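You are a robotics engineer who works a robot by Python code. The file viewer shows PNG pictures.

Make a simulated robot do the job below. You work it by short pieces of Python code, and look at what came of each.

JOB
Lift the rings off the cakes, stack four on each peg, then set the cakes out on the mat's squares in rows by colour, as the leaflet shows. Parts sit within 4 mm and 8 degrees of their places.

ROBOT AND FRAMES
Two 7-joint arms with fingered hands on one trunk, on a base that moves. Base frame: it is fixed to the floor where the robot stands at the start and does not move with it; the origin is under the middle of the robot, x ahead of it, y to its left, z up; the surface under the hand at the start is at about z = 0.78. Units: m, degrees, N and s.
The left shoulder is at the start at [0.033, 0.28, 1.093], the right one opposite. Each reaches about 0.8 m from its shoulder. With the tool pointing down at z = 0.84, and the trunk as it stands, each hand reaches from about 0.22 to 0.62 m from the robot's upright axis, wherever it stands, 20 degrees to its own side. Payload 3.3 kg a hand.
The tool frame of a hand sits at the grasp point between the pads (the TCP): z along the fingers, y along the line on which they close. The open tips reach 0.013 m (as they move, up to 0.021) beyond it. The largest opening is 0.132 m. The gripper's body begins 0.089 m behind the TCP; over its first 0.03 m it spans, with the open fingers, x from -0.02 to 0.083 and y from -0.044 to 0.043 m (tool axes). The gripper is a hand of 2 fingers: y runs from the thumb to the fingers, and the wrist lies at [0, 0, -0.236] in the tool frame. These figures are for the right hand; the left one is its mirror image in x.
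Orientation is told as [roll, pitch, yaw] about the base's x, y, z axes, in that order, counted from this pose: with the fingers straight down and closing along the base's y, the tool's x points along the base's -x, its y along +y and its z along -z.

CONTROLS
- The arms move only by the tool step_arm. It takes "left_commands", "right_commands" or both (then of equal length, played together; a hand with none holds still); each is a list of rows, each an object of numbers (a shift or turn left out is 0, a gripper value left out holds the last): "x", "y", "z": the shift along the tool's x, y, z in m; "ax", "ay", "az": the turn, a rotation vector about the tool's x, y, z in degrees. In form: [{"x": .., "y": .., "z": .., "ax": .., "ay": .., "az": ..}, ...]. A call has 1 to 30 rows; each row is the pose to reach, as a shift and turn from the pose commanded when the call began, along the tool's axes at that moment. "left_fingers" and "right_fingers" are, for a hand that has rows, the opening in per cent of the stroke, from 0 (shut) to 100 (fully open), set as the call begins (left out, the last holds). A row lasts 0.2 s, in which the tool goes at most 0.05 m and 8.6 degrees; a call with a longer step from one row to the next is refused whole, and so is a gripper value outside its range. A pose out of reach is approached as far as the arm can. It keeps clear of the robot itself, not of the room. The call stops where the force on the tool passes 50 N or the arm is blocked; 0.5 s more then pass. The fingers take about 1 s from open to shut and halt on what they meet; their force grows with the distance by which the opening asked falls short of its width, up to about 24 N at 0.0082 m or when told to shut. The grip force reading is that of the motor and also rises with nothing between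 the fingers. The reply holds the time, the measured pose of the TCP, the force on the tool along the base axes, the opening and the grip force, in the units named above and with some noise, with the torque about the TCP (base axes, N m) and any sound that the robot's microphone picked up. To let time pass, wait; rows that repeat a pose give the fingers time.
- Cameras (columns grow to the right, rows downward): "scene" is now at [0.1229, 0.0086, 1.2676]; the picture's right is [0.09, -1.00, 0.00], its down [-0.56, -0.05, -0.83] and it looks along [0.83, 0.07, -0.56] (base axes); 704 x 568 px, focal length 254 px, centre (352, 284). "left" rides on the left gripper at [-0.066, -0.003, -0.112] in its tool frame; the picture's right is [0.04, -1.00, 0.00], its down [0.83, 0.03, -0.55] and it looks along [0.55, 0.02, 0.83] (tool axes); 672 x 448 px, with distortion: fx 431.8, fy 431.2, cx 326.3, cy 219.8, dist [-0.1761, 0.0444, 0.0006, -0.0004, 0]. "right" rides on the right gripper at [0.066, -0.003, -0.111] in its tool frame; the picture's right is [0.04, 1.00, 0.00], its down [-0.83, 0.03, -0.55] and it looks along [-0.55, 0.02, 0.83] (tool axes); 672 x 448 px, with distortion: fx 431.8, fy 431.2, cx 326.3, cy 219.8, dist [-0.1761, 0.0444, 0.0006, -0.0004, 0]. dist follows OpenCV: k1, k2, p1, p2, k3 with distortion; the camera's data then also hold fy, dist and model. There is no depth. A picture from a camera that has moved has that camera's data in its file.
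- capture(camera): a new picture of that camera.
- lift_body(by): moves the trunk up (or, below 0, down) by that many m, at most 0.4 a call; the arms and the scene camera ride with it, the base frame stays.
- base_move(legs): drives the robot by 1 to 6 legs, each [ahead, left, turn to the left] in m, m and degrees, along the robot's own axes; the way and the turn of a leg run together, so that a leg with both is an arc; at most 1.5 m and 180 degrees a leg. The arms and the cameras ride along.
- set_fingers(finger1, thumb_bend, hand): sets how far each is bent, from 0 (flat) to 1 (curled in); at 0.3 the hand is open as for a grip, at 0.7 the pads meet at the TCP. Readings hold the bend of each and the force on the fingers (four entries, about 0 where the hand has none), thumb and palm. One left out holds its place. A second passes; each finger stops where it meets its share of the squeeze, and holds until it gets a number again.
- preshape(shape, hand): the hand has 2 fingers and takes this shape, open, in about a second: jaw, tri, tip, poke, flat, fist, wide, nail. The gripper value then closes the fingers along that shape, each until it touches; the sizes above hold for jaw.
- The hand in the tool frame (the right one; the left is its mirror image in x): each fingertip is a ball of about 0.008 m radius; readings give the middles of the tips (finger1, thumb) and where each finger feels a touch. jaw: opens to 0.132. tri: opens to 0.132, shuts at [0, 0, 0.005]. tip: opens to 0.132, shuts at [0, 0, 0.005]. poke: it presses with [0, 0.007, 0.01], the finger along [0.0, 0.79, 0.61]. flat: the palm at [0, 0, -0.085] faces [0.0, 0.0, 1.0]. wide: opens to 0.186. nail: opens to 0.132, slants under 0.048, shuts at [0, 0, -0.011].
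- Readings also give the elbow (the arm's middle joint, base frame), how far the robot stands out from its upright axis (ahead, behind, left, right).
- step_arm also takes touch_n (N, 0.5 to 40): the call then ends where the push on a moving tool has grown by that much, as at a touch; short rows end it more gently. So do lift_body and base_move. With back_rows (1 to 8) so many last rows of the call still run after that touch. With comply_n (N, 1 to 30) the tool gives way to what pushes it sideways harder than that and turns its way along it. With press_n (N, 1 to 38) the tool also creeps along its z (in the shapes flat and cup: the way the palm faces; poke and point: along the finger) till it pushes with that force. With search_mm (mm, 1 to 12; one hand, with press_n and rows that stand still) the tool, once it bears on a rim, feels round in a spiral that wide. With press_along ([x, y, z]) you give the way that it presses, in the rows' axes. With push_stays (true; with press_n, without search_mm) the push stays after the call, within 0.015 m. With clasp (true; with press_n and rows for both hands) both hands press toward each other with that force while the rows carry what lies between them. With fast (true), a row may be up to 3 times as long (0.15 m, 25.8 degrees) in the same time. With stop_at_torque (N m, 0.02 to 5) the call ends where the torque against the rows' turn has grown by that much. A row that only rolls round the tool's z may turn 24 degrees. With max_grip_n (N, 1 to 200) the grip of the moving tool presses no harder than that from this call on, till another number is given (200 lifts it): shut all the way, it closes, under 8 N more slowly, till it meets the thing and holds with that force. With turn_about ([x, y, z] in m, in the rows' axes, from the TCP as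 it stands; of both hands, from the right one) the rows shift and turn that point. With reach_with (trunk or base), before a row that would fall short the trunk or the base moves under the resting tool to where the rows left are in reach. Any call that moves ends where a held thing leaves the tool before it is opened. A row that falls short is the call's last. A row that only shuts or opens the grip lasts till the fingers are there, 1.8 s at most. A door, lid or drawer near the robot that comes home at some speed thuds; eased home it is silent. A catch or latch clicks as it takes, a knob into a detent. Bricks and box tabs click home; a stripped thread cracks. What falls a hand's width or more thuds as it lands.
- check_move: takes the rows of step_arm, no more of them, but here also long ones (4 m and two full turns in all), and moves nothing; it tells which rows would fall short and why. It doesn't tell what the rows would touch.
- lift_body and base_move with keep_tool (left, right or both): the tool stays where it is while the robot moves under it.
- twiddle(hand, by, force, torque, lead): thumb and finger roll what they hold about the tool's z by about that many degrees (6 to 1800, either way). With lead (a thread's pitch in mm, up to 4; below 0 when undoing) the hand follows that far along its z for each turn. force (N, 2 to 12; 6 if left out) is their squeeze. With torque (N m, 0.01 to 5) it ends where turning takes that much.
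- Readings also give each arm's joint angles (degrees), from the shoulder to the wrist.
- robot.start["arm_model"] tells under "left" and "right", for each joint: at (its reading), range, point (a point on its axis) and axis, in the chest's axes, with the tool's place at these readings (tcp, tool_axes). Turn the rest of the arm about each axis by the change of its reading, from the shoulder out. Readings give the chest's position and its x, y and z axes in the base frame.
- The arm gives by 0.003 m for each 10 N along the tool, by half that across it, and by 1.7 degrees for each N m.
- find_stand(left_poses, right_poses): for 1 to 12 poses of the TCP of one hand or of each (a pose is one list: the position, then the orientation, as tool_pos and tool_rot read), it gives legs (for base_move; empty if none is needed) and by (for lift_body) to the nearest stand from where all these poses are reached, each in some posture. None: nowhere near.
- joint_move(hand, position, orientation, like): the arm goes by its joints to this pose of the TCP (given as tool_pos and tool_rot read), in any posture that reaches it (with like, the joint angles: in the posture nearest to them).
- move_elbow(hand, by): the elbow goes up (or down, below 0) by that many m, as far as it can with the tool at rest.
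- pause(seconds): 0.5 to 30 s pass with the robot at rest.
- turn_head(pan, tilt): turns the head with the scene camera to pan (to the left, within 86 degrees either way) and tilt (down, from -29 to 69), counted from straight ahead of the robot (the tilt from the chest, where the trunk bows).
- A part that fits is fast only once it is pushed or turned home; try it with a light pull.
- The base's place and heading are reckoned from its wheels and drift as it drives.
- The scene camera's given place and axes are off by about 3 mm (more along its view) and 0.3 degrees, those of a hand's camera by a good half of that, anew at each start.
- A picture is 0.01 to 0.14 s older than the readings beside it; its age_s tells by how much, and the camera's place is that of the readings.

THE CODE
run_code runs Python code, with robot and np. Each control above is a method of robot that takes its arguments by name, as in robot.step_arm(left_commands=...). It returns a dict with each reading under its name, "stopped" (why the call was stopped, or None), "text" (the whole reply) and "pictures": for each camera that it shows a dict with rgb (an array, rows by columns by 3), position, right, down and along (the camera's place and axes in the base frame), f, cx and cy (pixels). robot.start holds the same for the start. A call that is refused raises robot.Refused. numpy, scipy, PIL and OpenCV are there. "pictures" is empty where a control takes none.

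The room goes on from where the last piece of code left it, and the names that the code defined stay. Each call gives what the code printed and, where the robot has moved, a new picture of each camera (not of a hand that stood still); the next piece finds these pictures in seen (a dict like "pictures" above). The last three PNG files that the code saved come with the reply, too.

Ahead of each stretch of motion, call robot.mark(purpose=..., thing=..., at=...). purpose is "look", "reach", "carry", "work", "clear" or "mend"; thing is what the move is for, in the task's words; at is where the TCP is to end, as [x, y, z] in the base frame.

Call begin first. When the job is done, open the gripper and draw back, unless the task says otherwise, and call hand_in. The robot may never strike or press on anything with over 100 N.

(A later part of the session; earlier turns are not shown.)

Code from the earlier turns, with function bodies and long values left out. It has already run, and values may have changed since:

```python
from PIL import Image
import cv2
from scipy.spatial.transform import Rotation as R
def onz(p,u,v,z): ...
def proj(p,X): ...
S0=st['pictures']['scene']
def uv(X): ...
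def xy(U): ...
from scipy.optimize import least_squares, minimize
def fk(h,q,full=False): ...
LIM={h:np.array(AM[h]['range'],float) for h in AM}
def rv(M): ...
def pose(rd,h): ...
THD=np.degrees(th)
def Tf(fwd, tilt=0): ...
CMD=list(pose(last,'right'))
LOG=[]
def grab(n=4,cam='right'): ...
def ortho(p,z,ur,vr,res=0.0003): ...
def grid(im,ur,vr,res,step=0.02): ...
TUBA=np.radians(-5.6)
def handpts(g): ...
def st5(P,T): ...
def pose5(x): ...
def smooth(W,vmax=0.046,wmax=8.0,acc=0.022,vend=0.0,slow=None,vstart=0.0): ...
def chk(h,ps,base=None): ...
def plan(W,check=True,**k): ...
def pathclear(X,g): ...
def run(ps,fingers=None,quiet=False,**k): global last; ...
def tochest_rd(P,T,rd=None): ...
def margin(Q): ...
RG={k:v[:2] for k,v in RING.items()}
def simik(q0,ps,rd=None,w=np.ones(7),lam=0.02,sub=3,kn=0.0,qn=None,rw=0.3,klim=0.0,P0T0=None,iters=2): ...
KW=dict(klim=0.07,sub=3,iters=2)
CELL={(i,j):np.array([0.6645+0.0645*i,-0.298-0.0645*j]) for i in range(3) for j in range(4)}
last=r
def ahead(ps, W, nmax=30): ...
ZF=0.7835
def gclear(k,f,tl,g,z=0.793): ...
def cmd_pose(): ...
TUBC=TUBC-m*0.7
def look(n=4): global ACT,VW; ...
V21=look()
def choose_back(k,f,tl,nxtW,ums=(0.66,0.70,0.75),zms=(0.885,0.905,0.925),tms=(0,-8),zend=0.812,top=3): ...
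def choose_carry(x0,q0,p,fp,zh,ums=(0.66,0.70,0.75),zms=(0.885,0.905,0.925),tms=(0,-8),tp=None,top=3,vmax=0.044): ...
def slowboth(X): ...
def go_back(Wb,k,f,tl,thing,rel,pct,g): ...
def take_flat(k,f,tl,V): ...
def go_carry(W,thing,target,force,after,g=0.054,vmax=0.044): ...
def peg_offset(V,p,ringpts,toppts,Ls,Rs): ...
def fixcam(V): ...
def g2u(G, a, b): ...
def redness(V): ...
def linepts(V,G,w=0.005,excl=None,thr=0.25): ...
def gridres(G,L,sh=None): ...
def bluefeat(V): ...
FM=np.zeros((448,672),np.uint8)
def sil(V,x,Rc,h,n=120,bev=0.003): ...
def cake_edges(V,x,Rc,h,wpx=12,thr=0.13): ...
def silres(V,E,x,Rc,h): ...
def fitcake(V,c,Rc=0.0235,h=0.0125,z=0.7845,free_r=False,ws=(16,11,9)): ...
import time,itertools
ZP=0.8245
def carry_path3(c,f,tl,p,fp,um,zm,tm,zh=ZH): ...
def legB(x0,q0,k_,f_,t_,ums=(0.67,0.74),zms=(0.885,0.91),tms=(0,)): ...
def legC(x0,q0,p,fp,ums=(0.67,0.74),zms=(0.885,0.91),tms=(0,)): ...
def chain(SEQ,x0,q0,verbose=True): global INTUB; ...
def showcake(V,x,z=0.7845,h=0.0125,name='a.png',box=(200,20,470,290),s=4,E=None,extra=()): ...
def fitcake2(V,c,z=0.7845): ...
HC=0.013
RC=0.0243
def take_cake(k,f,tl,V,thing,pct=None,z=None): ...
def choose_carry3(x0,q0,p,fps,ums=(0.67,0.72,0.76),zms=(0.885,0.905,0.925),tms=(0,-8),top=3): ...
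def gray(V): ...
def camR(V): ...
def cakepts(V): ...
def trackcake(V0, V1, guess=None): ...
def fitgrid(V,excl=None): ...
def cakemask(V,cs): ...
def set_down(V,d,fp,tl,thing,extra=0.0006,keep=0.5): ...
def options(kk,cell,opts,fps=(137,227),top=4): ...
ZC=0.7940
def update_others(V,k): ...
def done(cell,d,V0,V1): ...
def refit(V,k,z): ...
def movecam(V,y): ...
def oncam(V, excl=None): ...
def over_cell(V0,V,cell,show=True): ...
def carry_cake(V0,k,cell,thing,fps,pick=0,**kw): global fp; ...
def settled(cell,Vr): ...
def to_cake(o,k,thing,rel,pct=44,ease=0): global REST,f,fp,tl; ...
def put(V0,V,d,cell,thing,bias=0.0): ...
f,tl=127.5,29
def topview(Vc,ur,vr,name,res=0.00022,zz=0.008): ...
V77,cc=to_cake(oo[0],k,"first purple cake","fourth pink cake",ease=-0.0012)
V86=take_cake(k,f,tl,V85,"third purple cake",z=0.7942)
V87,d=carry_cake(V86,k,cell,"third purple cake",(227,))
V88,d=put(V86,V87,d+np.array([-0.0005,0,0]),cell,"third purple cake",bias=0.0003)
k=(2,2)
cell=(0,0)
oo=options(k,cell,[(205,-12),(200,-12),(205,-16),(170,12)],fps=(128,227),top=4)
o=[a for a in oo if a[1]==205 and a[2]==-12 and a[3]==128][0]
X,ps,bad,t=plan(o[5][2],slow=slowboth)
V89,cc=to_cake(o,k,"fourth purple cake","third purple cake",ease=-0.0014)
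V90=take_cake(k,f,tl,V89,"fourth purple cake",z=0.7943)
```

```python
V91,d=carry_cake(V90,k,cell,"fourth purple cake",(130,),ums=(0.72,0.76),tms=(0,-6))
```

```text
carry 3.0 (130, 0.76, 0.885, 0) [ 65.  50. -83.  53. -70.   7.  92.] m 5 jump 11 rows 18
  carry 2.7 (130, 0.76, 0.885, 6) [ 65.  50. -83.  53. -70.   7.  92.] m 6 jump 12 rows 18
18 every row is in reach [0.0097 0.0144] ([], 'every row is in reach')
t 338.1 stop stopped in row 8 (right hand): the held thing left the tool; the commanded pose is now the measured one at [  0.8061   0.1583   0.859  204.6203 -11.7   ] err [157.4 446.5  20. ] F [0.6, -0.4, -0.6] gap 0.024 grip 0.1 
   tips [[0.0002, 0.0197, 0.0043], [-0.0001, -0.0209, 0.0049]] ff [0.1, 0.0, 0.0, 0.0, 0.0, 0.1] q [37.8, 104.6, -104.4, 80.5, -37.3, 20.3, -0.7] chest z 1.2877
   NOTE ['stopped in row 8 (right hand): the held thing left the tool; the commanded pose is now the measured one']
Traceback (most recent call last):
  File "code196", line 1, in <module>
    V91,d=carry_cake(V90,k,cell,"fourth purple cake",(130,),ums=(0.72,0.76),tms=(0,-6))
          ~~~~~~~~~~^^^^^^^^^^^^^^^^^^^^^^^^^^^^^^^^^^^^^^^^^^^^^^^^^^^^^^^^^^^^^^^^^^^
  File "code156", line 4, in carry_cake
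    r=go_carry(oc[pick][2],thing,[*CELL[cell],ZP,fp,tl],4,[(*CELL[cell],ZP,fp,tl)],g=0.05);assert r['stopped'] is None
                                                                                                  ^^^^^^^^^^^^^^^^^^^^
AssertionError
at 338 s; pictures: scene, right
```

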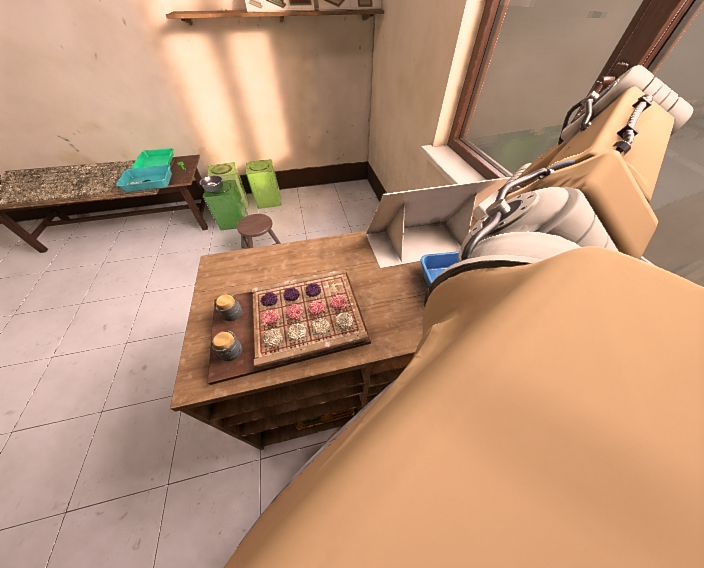

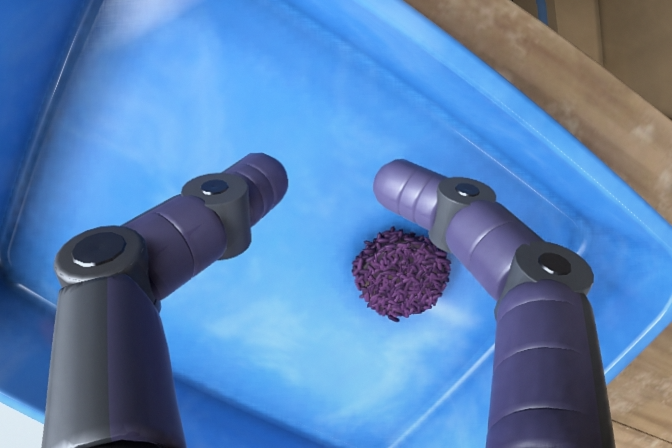

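```python
CMD[:]=cmd_pose();print(st5(*CMD));print(last['text'][-600:])
V92=look(8);print(V92['act'])
P=uv(onz(V92,401,273,0.792));print(P)
FM0=FM.copy();FM[:]=0;cv2.fillPoly(FM,[np.array([(375,170),(400,155),(490,175),(560,240),(600,448),(495,448),(495,305),(430,240),(378,205)])],1)
o=fitcake(V92,P[:2],RC,HC,free_r=True,ws=(10,7,6));print(o[:3]);showcake(V92,o[0],h=HC,E=o[3],box=(330,200,480,350),s=6);FM[:]=FM0
c92=o[0][:2]
A=ortho(V90,0.7965,(V90['cake'][0]-0.03,V90['cake'][0]+0.03),(V90['cake'][1]-0.03,V90['cake'][1]+0.03),0.00015)[:400,:400]
B=ortho(V92,0.7965,(c92[0]-0.03,c92[0]+0.03),(c92[1]-0.03,c92[1]+0.03),0.00015)[:400,:400]
def hp(im):
    g=cv2.GaussianBlur(im.astype(np.float32).mean(2),(0,0),2.5);g=g-cv2.GaussianBlur(g,(0,0),14);return g
a,b=hp(A),hp(B);res_=[]
for ang in range(0,360,2):
    M=cv2.getRotationMatrix2D((200,200),ang,1);t_=cv2.warpAffine(a,M,(400,400))[110:290,110:290];m=cv2.matchTemplate(b[80:320,80:320],t_,cv2.TM_CCOEFF_NORMED);res_.append((m.max(),ang))
res_.sort(reverse=True);print(res_[:3],np.median([r_[0] for r_ in res_]))
M=cv2.getRotationMatrix2D((200,200),res_[0][1],1)
Image.fromarray((np.hstack([cv2.warpAffine(A,M,(400,400)),B]).astype(float)*1.8).clip(0,255).astype(np.uint8)).resize((1280,640)).save('b.png')
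```

```text
[  0.8077   0.1573   0.8574 204.5929 -11.6779]
0001, -0.0209, 0.0049]]
right_joint angles: [37.8, 104.6, -104.4, 80.5, -37.3, 20.3, -0.7]
right_elbow: [0.8678, 0.1726, 1.3212]
right joints allow a turn about the tool's z of: [200.0, -180.0]
trunk travel left (down, up): [-0.569, 0.192]
robot x, y, heading: [1.2814, -0.2191, -131.9]
stands out: [0.469, 0.301, 0.343, 0.749]
chest position: [1.2745, -0.2186, 1.2877]
chest axes: [[-0.6685, -0.7436, -0.0096], [0.7436, -0.6686, 0.0034], [-0.0089, -0.0048, 0.9999]]
head pan, tilt: [-54.9, 50.0]
stopped in row 8 (right hand): the held thing left the tool; the commanded pose is now the measured one
[  0.8061   0.1583   0.859  204.6743 -11.6944]
[0.7618 0.0936 0.792 ]
(array([0.7602, 0.0932, 0.0239]), 126, np.float64(0.00048018214966326686))
[(np.float32(0.20901723), 98), (np.float32(0.2021587), 100), (np.float32(0.19389775), 342)] 0.13232666
at 339 s; pictures: scene, right, a.png, b.png
```

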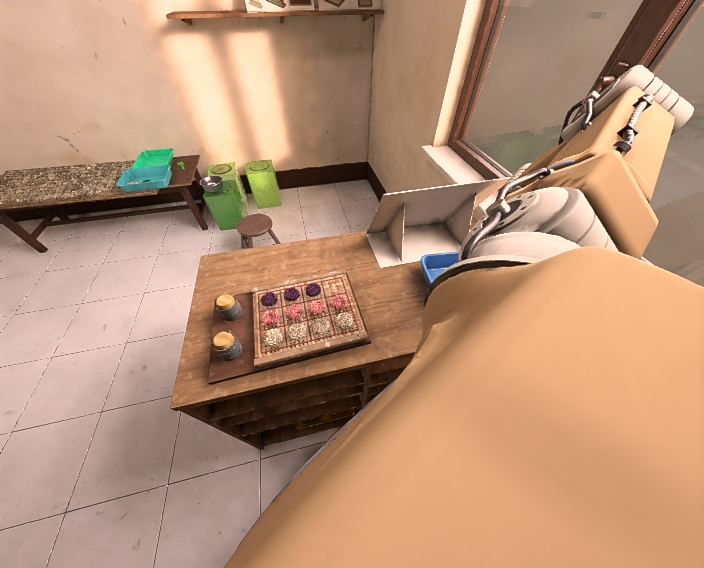

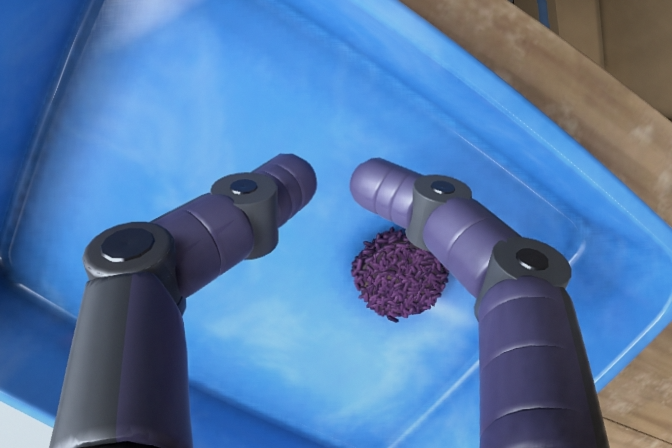

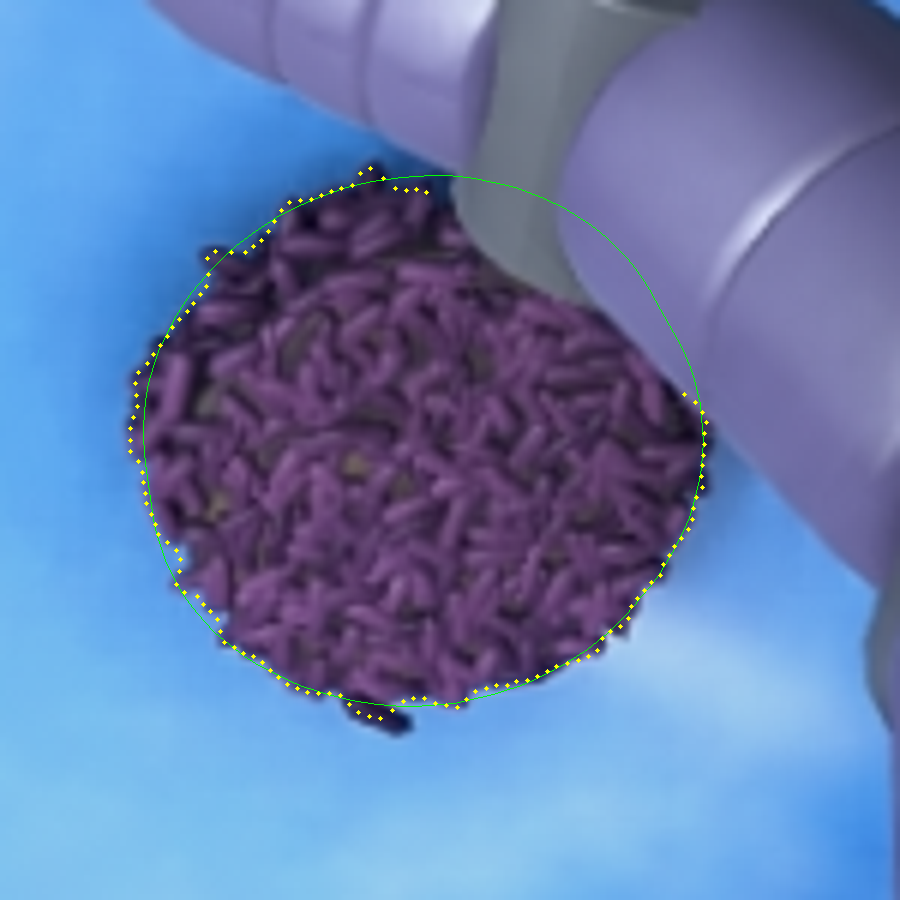

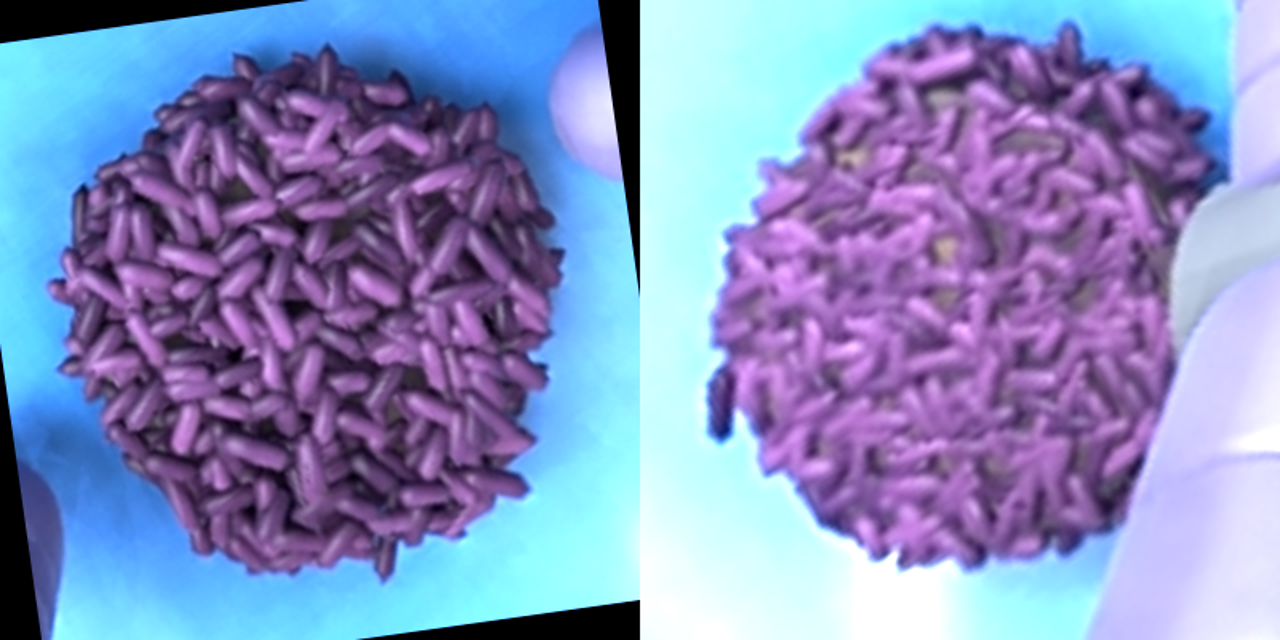

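```python
RG[k]=c92.copy();INTUB={k}
for f_ in (235,245,255,265,275):
    print(f_,[(t_,[float(a) for a in gclear(k,f_,t_,0.058)[:2]]) for t_ in (35,42,47)])
S9=grab(12,'scene')
ur,vr=(0.45,1.0),(-0.35,0.35)
Image.fromarray(np.hstack([grid(ortho(S9,0.781,ur,vr,0.0008),ur,vr,0.0008,0.05),grid(ortho(V21,0.781,ur,vr,0.0008),ur,vr,0.0008,0.05)])).save('a.png')
P,T=pose(last,'right');print('chest',uv(np.array(last['chest position'])),'elbow',uv(np.array(last['right_elbow'])))
print(robot.start['arm_model']['right'])
```

```text
235 [(35, [-11.8, 10.0]), (42, [-21.8, 6.8]), (47, [-25.6, 4.6])]
245 [(35, [3.4, 10.4]), (42, [-1.9, 8.0]), (47, [-5.3, 6.3])]
255 [(35, [11.0, 12.8]), (42, [9.4, 11.2]), (47, [8.2, 10.1])]
265 [(35, [17.0, 17.2]), (42, [16.0, 16.5]), (47, [15.3, 15.9])]
275 [(35, [23.4, 23.4]), (42, [23.5, 23.5]), (47, [23.5, 23.5])]
chest [ 1.2403 -0.3658  1.2877] elbow [0.882  0.0702 1.3212]
{'at': [155.25, -14.78, -140.88, 60.33, -79.66, 82.51, 51.29], 'range': [[-66.0, 170.0], [-23.0, 147.0], [-147.0, 147.0], [2.0, 144.0], [-84.0, 84.0], [-115.0, 115.0], [-172.0, 172.0]], 'point': [[0.016, -0.2147, 0.0007], [0.016, -0.2808, 0.0006], [0.0511, -0.2585, 0.0775], [0.151, -0.1893, 0.2435], [0.3012, -0.0616, 0.2773], [0.3565, -0.1055, 0.272], [0.3603, -0.1055, 0.2171]], 'axis': [[0.0, -1.0, -0.0005], [0.9096, 0.0002, -0.4154], [0.4017, 0.2547, 0.8796], [-0.6562, 0.7501, 0.0824], [0.0328, -0.0808, 0.9962], [0.6239, 0.7803, 0.0427], [0.0693, -0.0008, -0.9976]], 'slides': [False, False, False, False, False, False, False], 'tcp': [0.3729, -0.1057, 0.0362], 'tool_axes': [[-0.9976, 0.0, -0.0693], [0.0001, 1.0, -0.0008], [0.0693, -0.0008, -0.9976]]}
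at 339 s; pictures: a.png
```

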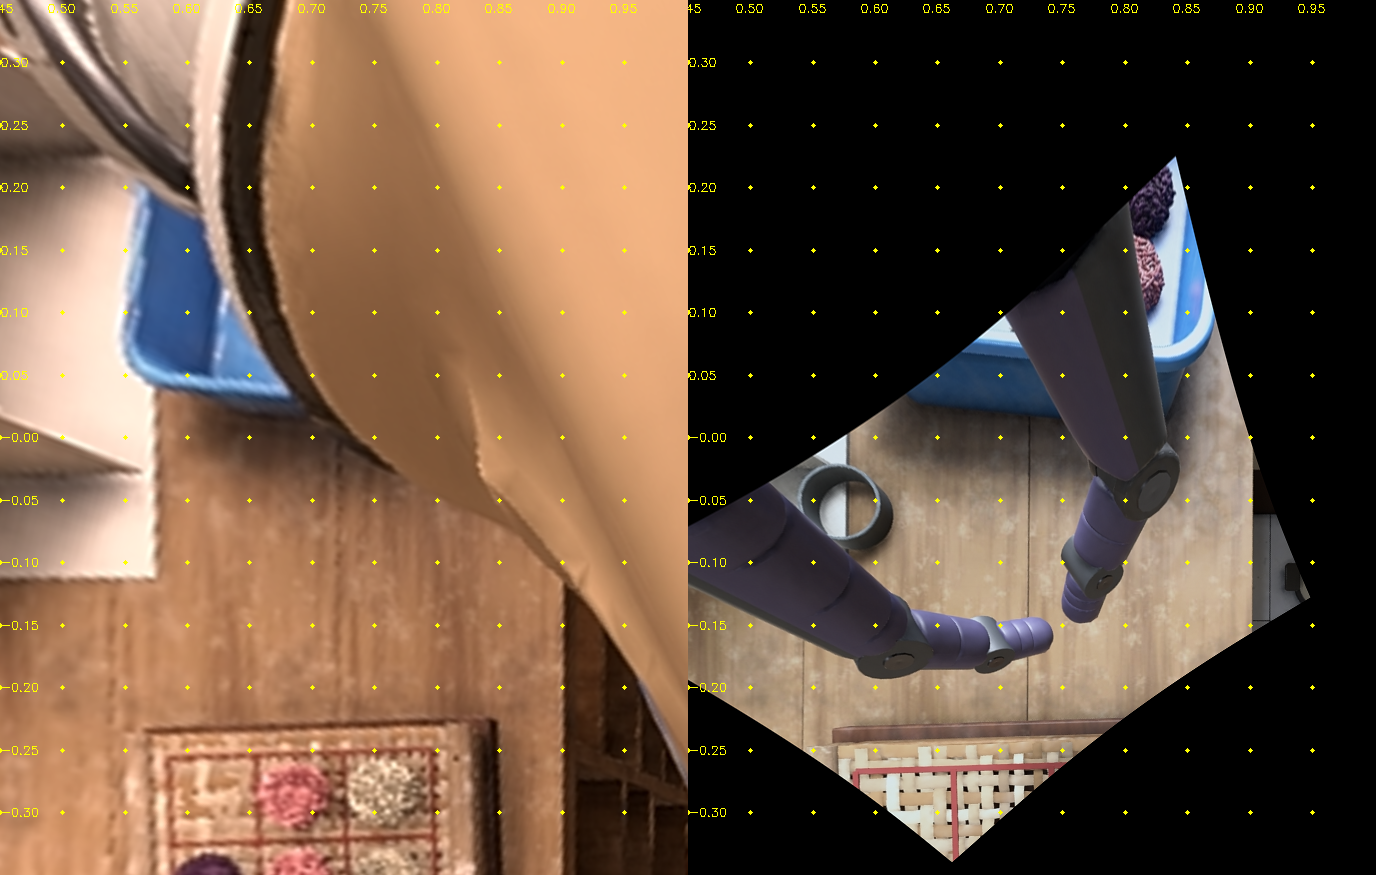

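```python
def joints_uv(q):
    P,T,pts,axs=fk('right',q,True);Rc=np.array(last['chest axes']).T
    return np.array([uv(last['chest position']+Rc@p_) for p_ in pts])
x0=st5(*CMD);q0=last['right_joint angles'];c=RG[k]
GR={}
for f_,t_ in ((255,42),(260,47),(270,47),(280,47)):
    W=[(*(c+0.3*(x0[:2]-c)),0.858,x0[3]+(f_-x0[3])*0.7,x0[4]+(t_-x0[4])*0.6),(*c,0.835,f_,t_),(*c,0.812,f_,t_),(*c,0.7935,f_,t_)]
    X=smooth([x0]+W);Q,e=simik(q0,[pose5(x) for x in X],**KW);GR[f_,t_]=Q[-1]
    print(f_,t_,len(X),Q[-1].round(),'m',margin(Q).min().round(),'jump',np.abs(np.diff(Q,axis=0)).max().round(),'e',e.max().round(4),'clear',pathclear(X,0.058),'elbow',joints_uv(Q[-1])[3].round(2))
    print('     ',chk('right',[pose5(x) for x in X]))
f_,t_=270,47
for p_ in ((0.72,-0.12),(0.66,-0.12),(0.78,-0.12)):
    for fr in (330,345,360,375,390):
        for tr in (-73,):
            W=[(*c,0.83,f_,t_),(c[0],c[1]-0.03,0.885,f_+8,t_-12),((c[0]+p_[0])/2,-0.04,0.90,(f_+fr)/2,-15),(*p_,0.86,fr,tr+8),(*p_,0.83,fr,tr),(*p_,0.804,fr,tr)]
            X=smooth([[*c,0.7935,f_,t_]]+W);Q,e=simik(GR[f_,t_],[pose5(x) for x in X],**KW);J=joints_uv(Q[-1])
            print(p_,fr,tr,len(X),Q[-1].round(),'m',margin(Q).min().round(),'jump',np.abs(np.diff(Q,axis=0)).max().round(),'e',e.max().round(4),'elbow',J[3].round(2),'wrist',J[4].round(2),J[5].round(2))
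```

```text
255 42 12 [ 136.  122. -147.   30.  -84.   44. -120.] m 0.0 jump 39.0 e 0.0879 clear [0.0095 0.0113] elbow [0.93 0.08 1.17]
      ([11, 12], 'right hand would fall short: row 11, 12 (row 11: the arm is stretched; short by 0.007 m and 0.0 degrees; the last pose is in reach with the trunk moved by -0.15 m; with reach_with the robot looks for a place from which the rows are in reach)')
260 47 13 [ 126.  118. -147.   31.  -84.   81. -117.] m 0.0 jump 36.0 e 0.2453 clear [0.0116 0.0129] elbow [0.93 0.09 1.2 ]
      ([11, 12, 13], 'right hand would fall short: row 11, 12, 13 (row 11: the arm is stretched; short by 0.004 m and 3.0 degrees; the last pose is in reach with the trunk moved by -0.1 m; with reach_with the robot looks for a place from which the rows are in reach)')
270 47 14 [ 103.  135. -147.   30.   19.   82.  -42.] m 0.0 jump 42.0 e 0.3374 clear [0.0196 0.0196] elbow [1.04 0.12 1.22]
      ([12, 13, 14], 'right hand would fall short: row 12, 13, 14 (row 12: the arm is stretched; short by 0.009 m and 7.0 degrees; the last pose is in reach with the trunk moved by -0.15 m; with reach_with the robot looks for a place from which the rows are in reach)')
280 47 15 [ 12.  86. -41.  40.  -3.  58. -57.] m 0.0 jump 106.0 e 0.4743 clear [0.025 0.025] elbow [0.83 0.03 1.25]
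      ([12, 13, 14, 15], 'right hand would fall short: row 12, 13, 14, 15 (row 12: the arm is stretched; short by 0.003 m and 3.0 degrees; the last pose is in reach with the trunk moved by -0.2 m; with reach_with the robot looks for a place from which the rows are in reach)')
(0.72, -0.12) 330 -73 21 [-66. 147.  11. 144. -84. -42.   6.] m 0.0 jump 141.0 e 0.3135 elbow [ 0.76 -0.21  1.36] wrist [ 0.86 -0.25  1.19] [ 0.85 -0.19  1.16]
(0.72, -0.12) 345 -73 22 [ -66.  147.  -46.  144.   84. -115. -139.] m 0.0 jump 141.0 e 0.4025 elbow [ 0.76 -0.18  1.36] wrist [ 0.85 -0.1   1.2 ] [ 0.85 -0.15  1.16]
(0.72, -0.12) 360 -73 23 [  41.   42. -138.   91.  -40. -112.  -60.] m 0.0 jump 141.0 e 0.3129 elbow [ 0.82 -0.12  1.1 ] wrist [ 0.91 -0.15  0.92] [ 0.95 -0.12  0.87]
(0.72, -0.12) 375 -73 24 [  -7.   38.  -94.   38.   84.  -26. -172.] m 0.0 jump 153.0 e 0.4662 elbow [ 0.96 -0.03  1.04] wrist [0.97 0.01 0.85] [ 0.92 -0.04  0.83]
(0.72, -0.12) 390 -73 26 [ -11.   25.  -73.    2.   84.   10. -156.] m 0.0 jump 181.0 e 0.3167 elbow [ 1.01 -0.06  1.02] wrist [0.98 0.04 0.85] [0.91 0.01 0.84]
(0.66, -0.12) 330 -73 21 [-66. 147.  17. 129. -84. -33. -10.] m 0.0 jump 141.0 e 0.3135 elbow [ 0.76 -0.21  1.36] wrist [ 0.82 -0.29  1.19] [ 0.8  -0.23  1.15]
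(0.66, -0.12) 345 -73 22 [ -66.  147.   10.  144.  -13. -115.  -95.] m 0.0 jump 158.0 e 0.4638 elbow [ 0.76 -0.21  1.36] wrist [ 0.86 -0.25  1.19] [ 0.9  -0.25  1.13]
(0.66, -0.12) 360 -73 23 [  46.   39. -140.   81.  -60. -101.  -41.] m 0.0 jump 141.0 e 0.3129 elbow [ 0.82 -0.14  1.11] wrist [ 0.86 -0.17  0.91] [ 0.89 -0.12  0.87]
(0.66, -0.12) 375 -73 24 [  11.   49. -119.   56.   84.  -43. -172.] m 0.0 jump 153.0 e 0.4664 elbow [ 0.89 -0.03  1.08] wrist [0.9  0.01 0.88] [ 0.87 -0.05  0.86]
(0.66, -0.12) 390 -73 26 [  -5.   32.  -90.    2.   78.   -4. -148.] m 0.0 jump 167.0 e 0.3556 elbow [ 0.98 -0.05  1.03] wrist [0.91 0.05 0.87] [0.85 0.01 0.85]
(0.78, -0.12) 330 -73 21 [-66. 147.  14. 144. -84. -37.   5.] m 0.0 jump 141.0 e 0.3135 elbow [ 0.76 -0.21  1.36] wrist [ 0.86 -0.26  1.2 ] [ 0.85 -0.2   1.16]
(0.78, -0.12) 345 -73 22 [  37.   40. -134.   95.   -0. -115.  -93.] m 0.0 jump 171.0 e 0.3135 elbow [ 0.84 -0.12  1.08] wrist [ 0.95 -0.16  0.92] [ 0.99 -0.18  0.87]
(0.78, -0.12) 360 -73 23 [  39.   37. -147.   94.  -15. -115.  -75.] m 0.0 jump 141.0 e 0.3129 elbow [ 0.84 -0.13  1.08] wrist [ 0.95 -0.14  0.92] [ 1.   -0.12  0.87]
(0.78, -0.12) 375 -73 24 [  34.   34. -147.   83.  -45. -115.  -49.] m 0.0 jump 154.0 e 0.4662 elbow [ 0.85 -0.13  1.07] wrist [ 0.95 -0.13  0.89] [ 0.98 -0.07  0.86]
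(0.78, -0.12) 390 -73 26 [ -13.   14.  -22.    2.   84.   59. -170.] m 0.0 jump 172.0 e 0.3263 elbow [ 1.03 -0.1   1.  ] wrist [ 1.04 -0.01  0.82] [0.98 0.02 0.82]
at 339 s; pictures: scene
```

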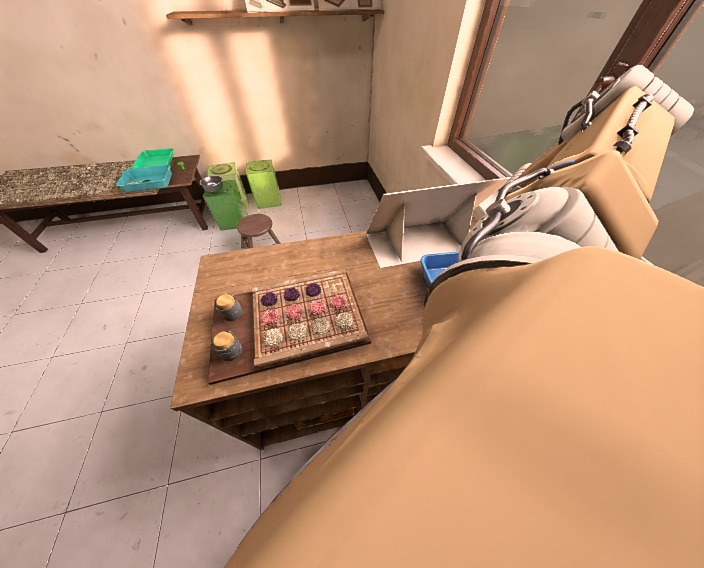

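```python
lo_,hi_=LIM['right'].T
def rdz(dz):
    rd=dict(last);rd['chest position']=list(np.array(last['chest position'])+[0,0,dz]);return rd
def ikbest(x5,dz=0,n=8,seeds=()):
    P,T=tochest_rd(*pose5(x5),rdz(dz));rng=np.random.default_rng(0);out=[]
    def res(q):
        p,t=fk('right',q);m=np.minimum(q-lo_,hi_-q)
        return np.r_[(p-P)*1000,rv(t@T.T)*300,np.exp(-m/10)*1.0]
    S=[np.array(s_,float) for s_ in seeds]+[np.array([50,60,-100,70,-30,0,0.])+rng.normal(size=7)*[30,25,25,20,35,60,80] for _ in range(n)]
    for s_ in S:
        s=least_squares(res,np.clip(s_,lo_+1,hi_-1),bounds=(lo_,hi_),max_nfev=60)
        if np.abs(s.fun[:6]).max()<0.5: out.append((margin(s.x),s.x))
    out.sort(key=lambda a:-a[0]);return out
t0=time.time()
for dz in (0,-0.08,-0.15):
    print('dz',dz)
    for x5 in ([*c,0.7935,248,37],[*c,0.7935,258,47],[*c,0.7935,270,47],[0.70,0.24,0.807,309,-69],[0.745,0.245,0.807,280,-68],[0.68,-0.12,0.804,360,-76],[0.68,-0.10,0.804,345,-76],[0.68,-0.14,0.804,375,-76]):
        o=ikbest(x5,dz,n=4);print('  ',np.round(x5,3).tolist(),[(round(a),b.round().astype(int).tolist()) for a,b in o[:1]])
print(time.time()-t0)
```

```text
dz 0
   [0.76, 0.093, 0.794, 248.0, 37.0] [(26, [-40, 62, -36, 29, 35, 64, -18])]
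   [0.76, 0.093, 0.794, 258.0, 47.0] []
   [0.76, 0.093, 0.794, 270.0, 47.0] []
   [0.7, 0.24, 0.807, 309.0, -69.0] [(38, [16, 68, -109, 66, -19, -64, -67])]
   [0.745, 0.245, 0.807, 280.0, -68.0] [(25, [22, 60, -97, 49, -59, -45, -44])]
   [0.68, -0.12, 0.804, 360.0, -76.0] [(35, [-30, 12, 0, 83, 42, 7, 124])]
   [0.68, -0.1, 0.804, 345.0, -76.0] [(29, [-23, 6, 0, 81, 53, 0, 120])]
   [0.68, -0.14, 0.804, 375.0, -76.0] [(32, [-34, 22, -3, 81, 35, 14, 130])]
dz -0.08
   [0.76, 0.093, 0.794, 248.0, 37.0] [(10, [110, 119, -137, 49, -60, 49, -90])]
   [0.76, 0.093, 0.794, 258.0, 47.0] []
   [0.76, 0.093, 0.794, 270.0, 47.0] []
   [0.7, 0.24, 0.807, 309.0, -69.0] [(44, [12, 87, -101, 89, -10, -71, -81])]
   [0.745, 0.245, 0.807, 280.0, -68.0] [(13, [49, 74, -124, 76, -71, -44, -28])]
   [0.68, -0.12, 0.804, 360.0, -76.0] [(26, [-40, 15, 2, 107, 42, -7, 116])]
   [0.68, -0.1, 0.804, 345.0, -76.0] [(29, [-31, 6, 2, 106, 53, -11, 107])]
   [0.68, -0.14, 0.804, 375.0, -76.0] [(24, [-42, 7, 24, 106, 6, 4, 114])]
dz -0.15
   [0.76, 0.093, 0.794, 248.0, 37.0] [(23, [74, 124, -121, 72, -31, 55, -61])]
   [0.76, 0.093, 0.794, 258.0, 47.0] [(5, [87, 113, -142, 49, -26, 80, -70])]
   [0.76, 0.093, 0.794, 270.0, 47.0] []
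   [0.7, 0.24, 0.807, 309.0, -69.0] [(40, [13, 101, -100, 104, -6, -72, -88])]
   [0.745, 0.245, 0.807, 280.0, -68.0] []
   [0.68, -0.12, 0.804, 360.0, -76.0] [(19, [-44, 7, 15, 125, 29, -16, 107])]
   [0.68, -0.1, 0.804, 345.0, -76.0] [(20, [-34, 6, 5, 124, 55, -20, 94])]
   [0.68, -0.14, 0.804, 375.0, -76.0] [(21, [-43, 1, 36, 123, -7, -8, 115])]
15.048564195632935
at 339 s; pictures: none, as the robot has not moved
```

```python
st=robot.start;P0,T0=pose(st,'right');print(P0,T0.round(2),st['right_joint angles'])
box=(400,0,600,300);s=4.4
im=np.array(Image.fromarray(S0['rgb']).crop(box).resize((int(200*s),int(300*s)),Image.BICUBIC));tr=lambda q:((q+0.5-box[:2])*s-0.5)
an=np.linspace(0,2*np.pi,80)
for z_,r_,col in ((-0.089,0.03,(0,255,0)),(-0.12,0.045,(0,255,255)),(-0.16,0.042,(255,255,0)),(-0.19,0.042,(255,0,255)),(-0.236,0.05,(255,0,0))):
    X=P0+np.c_[r_*np.cos(an),r_*np.sin(an),np.full(80,z_)]@T0.T
    cv2.polylines(im,[tr(proj(S0,X)).round().astype(np.int32)],True,col,1)
for p_ in ((0.074,0,-0.1056),(0.088,0,-0.126),(0.066,0,-0.111)):
    a=tr(proj(S0,P0+T0@np.array(p_)))[0];cv2.drawMarker(im,(int(a[0]),int(a[1])),(0,255,0),cv2.MARKER_CROSS,14,1)
Image.fromarray(im).save('a.png')
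# a side view from a later scene picture
sc=[r_ for r_ in LOG if r_.get('pictures') and 'scene' in r_['pictures']];print(len(sc),len(LOG))
best=None
for r_ in sc:
    x=st5(*pose(r_,'right'))
    if abs(x[0]-0.7132)<0.003 and abs(x[1]+0.2874)<0.003: best=r_;break
if best:
    Sx=best['pictures']['scene'];P0,T0=pose(best,'right');box=(300,150,460,320);s=7
    im=np.array(Image.fromarray(Sx['rgb']).crop(box).resize((160*s,170*s),Image.BICUBIC));tr=lambda q:((q+0.5-box[:2])*s-0.5)
    for z_,r_,col in ((-0.089,0.03,(0,255,0)),(-0.12,0.045,(0,255,255)),(-0.16,0.042,(255,255,0)),(-0.19,0.042,(255,0,255)),(-0.236,0.05,(255,0,0))):
        X=P0+np.c_[r_*np.cos(an),r_*np.sin(an),np.full(80,z_)]@T0.T
        cv2.polylines(im,[tr(proj(Sx,X)).round().astype(np.int32)],True,col,1)
    Image.fromarray(im).save('b.png')
```

```text
[ 0.3961 -0.1041  1.103 ] [[-1. -0. -0.]
 [-0.  1. -0.]
 [ 0. -0. -1.]] [155.2, -14.8, -140.9, 60.3, -79.7, 82.5, 51.3]
0 110
at 339 s; pictures: a.png
```

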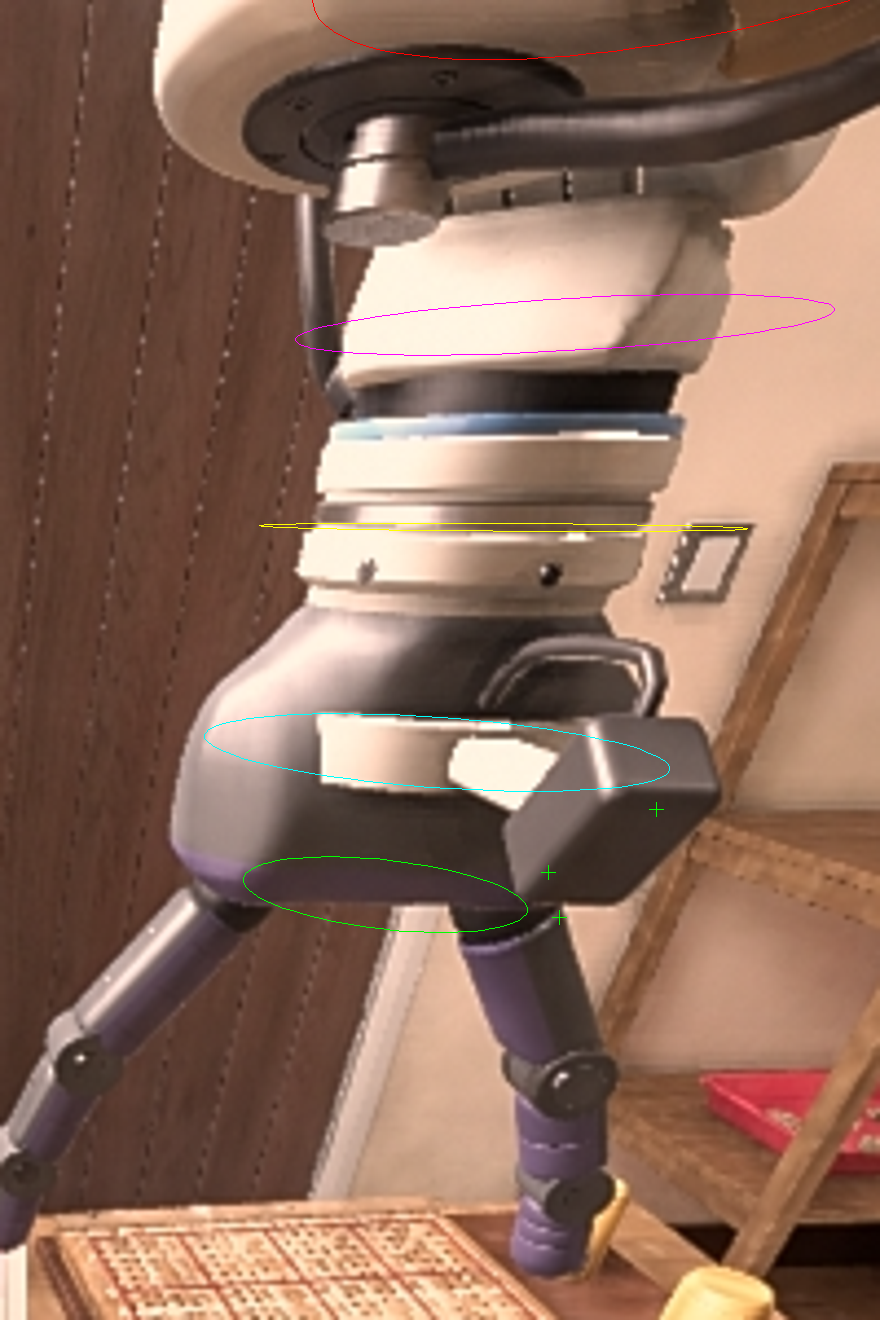

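```python
RZ=R.from_euler('z',-THD,degrees=True).as_matrix()
def handpts2(g):
    H=handpts(g);H=H[~((np.abs(H[:,0]-0.083)<1e-6)&(H[:,3]==0))];ex=[]
    for y in(-0.018,0.014):
        ex+=[[0.076,y,-0.104,0.001],[0.093,y,-0.133,0.001],[0.075,y,-0.145,0.001]]
    ex+=[[0,0,z,0.032] for z in(-0.15,-0.17,-0.19)]+[[0,0,-0.21,0.038],[0,0,-0.236,0.047]]
    return np.r_[H,ex]
def clearT(P,T,g):
    H=handpts2(g);X=H[:,:3]@(RZ@T).T+uv(P)
    c_,s_=np.cos(TUBA),np.sin(TUBA);d=X[:,:2]-TUBC;a=np.abs(c_*d[:,0]+s_*d[:,1]);b=np.abs(-s_*d[:,0]+c_*d[:,1])
    f_=np.clip((X[:,2]-ZF)/0.06,0,1);ha=0.1035+0.0115*f_;hb=0.1375+0.0125*f_;rc=0.016+0.012*f_
    qa,qb=a-(ha-rc),b-(hb-rc);sd=np.hypot(np.maximum(qa,0),np.maximum(qb,0))+np.minimum(np.maximum(qa,qb),0)-rc
    up=np.maximum(X[:,2]-(ZF+0.062),0);cl=np.where(up>0,np.hypot(np.maximum(-sd,0),up),-sd)-H[:,3]
    fl=(X[:,2]-H[:,3]-0.7845)[H[:,2]<-0.012]
    return round(cl.min()*1000,1),round(fl.min()*1000,1)
def pose6(x):
    T=Tf(x[3],x[4])@R.from_euler('z',x[5],degrees=True).as_matrix();return xy(x[:3])-0.005*T[:,2],T
print(ZF,np.degrees(TUBA))
for P1 in ((0.715,0.20),(0.715,0.215),(0.73,0.20),(0.705,0.225)):
    print(P1,[(ps_,clearT(*pose6([*P1,0.7935,ps_,52,0]),0.058)) for ps_ in (100,110,120,128)])
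for P2 in ((0.705,0.235),(0.715,0.225),(0.725,0.245)):
    print(P2,[(ps_,t_,clearT(*pose6([*P2,0.808,ps_,t_,180]),0.058)) for ps_ in (105,115,122) for t_ in (70,73)])
print([(f_,t_,gclear(k,f_,t_,0.058)[:2]) for f_ in (125,140,170) for t_ in (0,10)])
```

```text
0.7835 -5.6
(0.715, 0.2) [(100, (np.float64(22.0), np.float64(12.3))), (110, (np.float64(28.4), np.float64(12.3))), (120, (np.float64(26.2), np.float64(12.3))), (128, (np.float64(10.0), np.float64(12.3)))]
(0.715, 0.215) [(100, (np.float64(20.5), np.float64(12.3))), (110, (np.float64(27.0), np.float64(12.3))), (120, (np.float64(27.7), np.float64(12.3))), (128, (np.float64(11.4), np.float64(12.3)))]
(0.73, 0.2) [(100, (np.float64(26.0), np.float64(12.3))), (110, (np.float64(33.9), np.float64(12.3))), (120, (np.float64(11.3), np.float64(12.3))), (128, (np.float64(-5.0), np.float64(12.3)))]
(0.705, 0.225) [(100, (np.float64(9.6), np.float64(12.3))), (110, (np.float64(16.0), np.float64(12.3))), (120, (np.float64(22.1), np.float64(12.3))), (128, (np.float64(22.4), np.float64(12.3)))]
(0.705, 0.235) [(105, 70, (np.float64(1.8), np.float64(20.9))), (105, 73, (np.float64(-10.7), np.float64(19.8))), (115, 70, (np.float64(10.6), np.float64(20.9))), (115, 73, (np.float64(-0.6), np.float64(19.8))), (122, 70, (np.float64(2.6), np.float64(20.9))), (122, 73, (np.float64(-9.2), np.float64(19.8)))]
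(0.715, 0.225) [(105, 70, (np.float64(-1.0), np.float64(20.9))), (105, 73, (np.float64(-13.4), np.float64(19.8))), (115, 70, (np.float64(5.5), np.float64(20.9))), (115, 73, (np.float64(-6.4), np.float64(19.8))), (122, 70, (np.float64(-1.0), np.float64(20.9))), (122, 73, (np.float64(-13.2), np.float64(19.8)))]
(0.725, 0.245) [(105, 70, (np.float64(7.6), np.float64(20.9))), (105, 73, (np.float64(-4.3), np.float64(19.8))), (115, 70, (np.float64(4.4), np.float64(20.9))), (115, 73, (np.float64(-6.8), np.float64(19.8))), (122, 70, (np.float64(-2.0), np.float64(20.9))), (122, 73, (np.float64(-14.0), np.float64(19.8)))]
[(125, 0, (np.float64(28.7), np.float64(32.8))), (125, 10, (np.float64(22.6), np.float64(26.9))), (140, 0, (np.float64(29.9), np.float64(33.8))), (140, 10, (np.float64(24.6), np.float64(28.7))), (170, 0, (np.float64(23.4), np.float64(23.4))), (170, 10, (np.float64(22.6), np.float64(22.8)))]
at 339 s; pictures: none, as the robot has not moved
```

```python
for P2 in ((0.705,0.243),(0.71,0.25),(0.70,0.25),(0.715,0.255)):
    print(P2,[(ps_,[float(a) for a in clearT(*pose6([*P2,0.808,ps_,70,180]),0.058)]) for ps_ in (108,112,116,120)])
P1=np.array([0.713,0.205]);P2=np.array([0.706,0.246]);PSI=114
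x0=np.r_[st5(*CMD),0];q0=last['right_joint angles']
def seg(xa,W,q,name,g=0.058,**kw):
    sc=np.array(W,float);X=smooth([list(xa[:5])]+[list(w[:5]) for w in W],**kw) if abs(sc[-1][5]-xa[5])<1 else None
    if X is None: X=np.array([xa+(sc[-1]-xa)*s_ for s_ in (1-np.cos(np.linspace(0,np.pi,14)[1:]))/2])
    else: X=np.c_[X,np.full(len(X),xa[5])]
    ps=[pose6(x) for x in X];Q,e=simik(q,ps,**KW)
    print(name,len(X),Q[-1].round(),'m',margin(Q).min().round(),'jump',np.abs(np.diff(np.r_[[q],Q],axis=0)).max().round(),'e',e.max().round(4),'clear',np.min([clearT(*p_,g) for p_ in ps],0))
    return X[-1],Q[-1],ps
for ta in (10,18):
  for rho in (180,-180):
    allp=[]
    x,q,ps=seg(x0,[(*(c+0.3*(x0[:2]-c)),0.85,150,ta*0.6,0),(*c,0.83,130,ta,0),(*c,0.7935,130,ta,0)],q0,'A');allp+=ps[1::3]+ps[-1:]
    x,q,ps=seg(x,[(*c,0.802,130,ta,0),(*((c+P1)/2),0.808,122,ta,0),(*P1,0.802,PSI,ta,0),(*P1,0.7935,PSI,ta,0)],q,'B');allp+=ps[2::4]+ps[-1:]
    x,q,ps=seg(x,[(*P1,0.797,PSI,(ta+52)/2,0),(*P1,0.7935,PSI,52,0)],q,'C');allp+=ps[2::4]+ps[-1:]
    x,q,ps=seg(x,[(*P1,0.81,PSI,52,0),(*((P1+P2)/2),0.86,PSI,66,0)],q,'D');allp+=ps[2::4]+ps[-1:]
    x,q,ps=seg(x,[(*x[:5],rho)],q,'E');allp+=ps[2::3]+ps[-1:]
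    x,q,ps=seg(x,[(*P2,0.83,PSI,70,rho),(*P2,0.808,PSI,70,rho)],q,'F');allp+=ps[-1:]
    x,q,ps=seg(x,[(*(P2+[0.004,-0.01]),0.825,PSI,60,rho),(*(P2+[0.008,-0.02]),0.815,PSI,0,rho)],q,'G');allp+=ps[3::4]+ps[-1:]
    print(ta,rho,len(allp),chk('right',allp[:30]))
```

```text
(0.705, 0.243) [(108, [7.9, 20.9]), (112, [12.0, 20.9]), (116, [14.0, 20.9]), (120, [6.0, 20.9])]
(0.71, 0.25) [(108, [12.4, 20.9]), (112, [17.1, 20.9]), (116, [11.2, 20.9]), (120, [3.9, 20.9])]
(0.7, 0.25) [(108, [11.0, 20.9]), (112, [13.9, 20.9]), (116, [17.0, 20.9]), (120, [9.2, 20.9])]
(0.715, 0.255) [(108, [16.2, 20.9]), (112, [15.6, 20.9]), (116, [8.5, 20.9]), (120, [1.9, 20.9])]
A 13 [  55.   99. -124.   92.  -20.   -7.   85.] m 23.0 jump 9.0 e 0.0 clear [25.6 19.7]
B 5 [  41.   86. -131.   55.   -4.   23.  108.] m 16.0 jump 13.0 e 0.0003 clear [18.6 19.7]
C 7 [  38.   75. -118.   75.  -37.  -44.  124.] m 20.0 jump 15.0 e 0.0 clear [19.9 12.3]
D 5 [  37.   76. -112.   78.  -56.  -58.  136.] m 28.0 jump 8.0 e 0.0 clear [30.2 22.6]
E 13 [-37.  38.  10.  79.  54. -62. 159.] m 0.0 jump 53.0 e 0.0011 clear [36.9 29. ]
F 3 [-21.  31.  11.  52.  50. -42. 160.] m 11.0 jump 14.0 e 0.0001 clear [16.7 20.9]
G 11 [ -5.  56.  93.  20. -13. -75. 119.] m 16.0 jump 17.0 e 0.001 clear [21.4 29.9]
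10 180 21 ([], 'every row is in reach')
A 13 [  55.   99. -124.   92.  -20.   -7.   85.] m 23.0 jump 9.0 e 0.0 clear [25.6 19.7]
B 5 [  41.   86. -131.   55.   -4.   23.  108.] m 16.0 jump 13.0 e 0.0003 clear [18.6 19.7]
C 7 [  38.   75. -118.   75.  -37.  -44.  124.] m 20.0 jump 15.0 e 0.0 clear [19.9 12.3]
D 5 [  37.   76. -112.   78.  -56.  -58.  136.] m 28.0 jump 8.0 e 0.0 clear [30.2 22.6]
E 13 [  49.   73. -130.   78.  -57.  -53.  -37.] m 14.0 jump 20.0 e 0.0 clear [21. 29.]
F 3 [  31.   58. -123.   52.  -49.  -45.  -39.] m 19.0 jump 13.0 e 0.0001 clear [16.7 20.9]
G 11 [ -7.  75. -94.  19.  19.  54. -56.] m 17.0 jump 25.0 e 0.004 clear [21.4 29.9]
10 -180 21 ([], 'every row is in reach')
A 13 [  55.   98. -126.   99.  -19.  -22.   88.] m 21.0 jump 11.0 e 0.0 clear [20.3 19. ]
B 5 [  46.   89. -128.   65.  -13.    6.  103.] m 19.0 jump 12.0 e 0.0001 clear [22.3 19. ]
C 6 [  38.   75. -119.   75.  -37.  -43.  124.] m 22.0 jump 13.0 e 0.0 clear [23.5 12.3]
D 5 [  37.   76. -112.   78.  -56.  -57.  136.] m 28.0 jump 8.0 e 0.0 clear [30.2 22.6]
E 13 [-37.  38.  10.  79.  54. -62. 159.] m 0.0 jump 54.0 e 0.0011 clear [36.9 29. ]
F 3 [-21.  31.  11.  52.  50. -42. 160.] m 11.0 jump 14.0 e 0.0001 clear [16.7 20.9]
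G 11 [ -5.  56.  93.  20. -13. -75. 119.] m 16.0 jump 17.0 e 0.001 clear [21.4 29.9]
18 180 20 ([], 'every row is in reach')
A 13 [  55.   98. -126.   99.  -19.  -22.   88.] m 21.0 jump 11.0 e 0.0 clear [20.3 19. ]
B 5 [  46.   89. -128.   65.  -13.    6.  103.] m 19.0 jump 12.0 e 0.0001 clear [22.3 19. ]
C 6 [  38.   75. -119.   75.  -37.  -43.  124.] m 22.0 jump 13.0 e 0.0 clear [23.5 12.3]
D 5 [  37.   76. -112.   78.  -56.  -57.  136.] m 28.0 jump 8.0 e 0.0 clear [30.2 22.6]
E 13 [  49.   73. -130.   78.  -57.  -53.  -37.] m 13.0 jump 20.0 e 0.0 clear [21. 29.]
F 3 [  31.   58. -123.   52.  -49.  -45.  -39.] m 19.0 jump 13.0 e 0.0001 clear [16.7 20.9]
G 11 [ -7.  75. -94.  19.  19.  54. -56.] m 17.0 jump 25.0 e 0.004 clear [21.4 29.9]
18 -180 20 ([], 'every row is in reach')
at 339 s; pictures: scene
```

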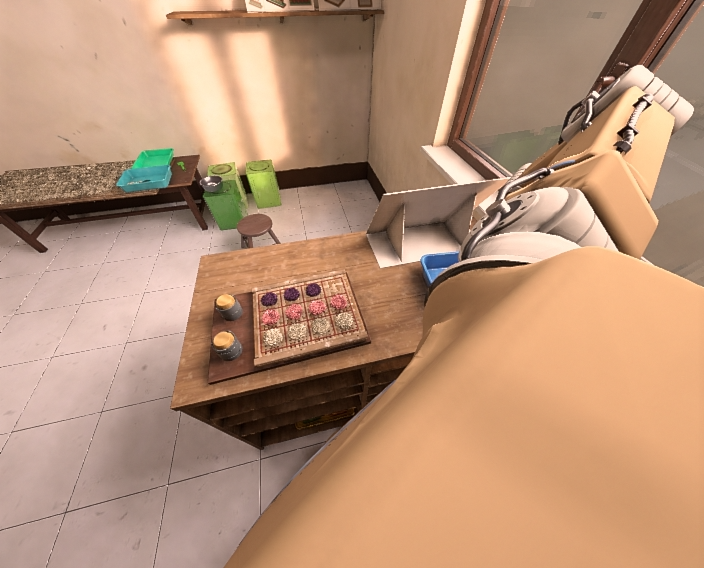

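```python
f,tl=130,16;x0=st5(*CMD)
X,ps,bad,t=plan([(*(c+0.3*(x0[:2]-c)),0.853,150,tl*0.6),(*c,0.832,f,tl),(*c,0.812,f,tl)],slow=slowboth);print(len(ps),t,pathclear(X,0.058));assert not bad
robot.mark(purpose="mend",thing="fourth purple cake",at=list(pose5([*c,ZC,f,tl])[0]))
r=run(ps,fingers=44,max_grip_n=200)
V93=look();o=fitcake(V93,c,RC,HC,free_r=True);print(V93['act'],o[:3]);cc=o[0][:2]
a=Image.fromarray((V93['rgb'][50:230,240:420].astype(float)*1.7).clip(0,255).astype(np.uint8)).resize((630,630),Image.LANCZOS)
b=Image.fromarray((V77['rgb'][50:230,240:420].astype(float)*1.7).clip(0,255).astype(np.uint8)).resize((630,630),Image.LANCZOS)
Image.fromarray(np.hstack([a,b])).save('a.png');print(fitcake2(V93,cc))
```

```text
22 every row is in reach [0.0256 0.0274]
t 343.5 stop None at [  0.7602   0.0956   0.8129 130.0279  16.2   ] err [0.  2.4 0.9] F [-0.6, -0.5, -0.5] gap 0.0582 grip 0.0 
   tips [[0.0003, 0.0372, 0.0043], [0.0001, -0.0379, 0.0051]] ff [0.0, 0.0, 0.0, 0.0, 0.1, 0.0] q [60.6, 103.6, -124.5, 100.4, -24.2, -18.7, 83.7] chest z 1.2861
[  0.7602   0.0956   0.8129 130.0649  16.1991] (array([0.7626, 0.0946, 0.0238]), 160, np.float64(0.000787079713436849))
(array([0.7623, 0.095 , 0.0241, 0.012 ]), 160, np.float64(0.0008236524548125446))
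at 344 s; pictures: scene, right, a.png
```

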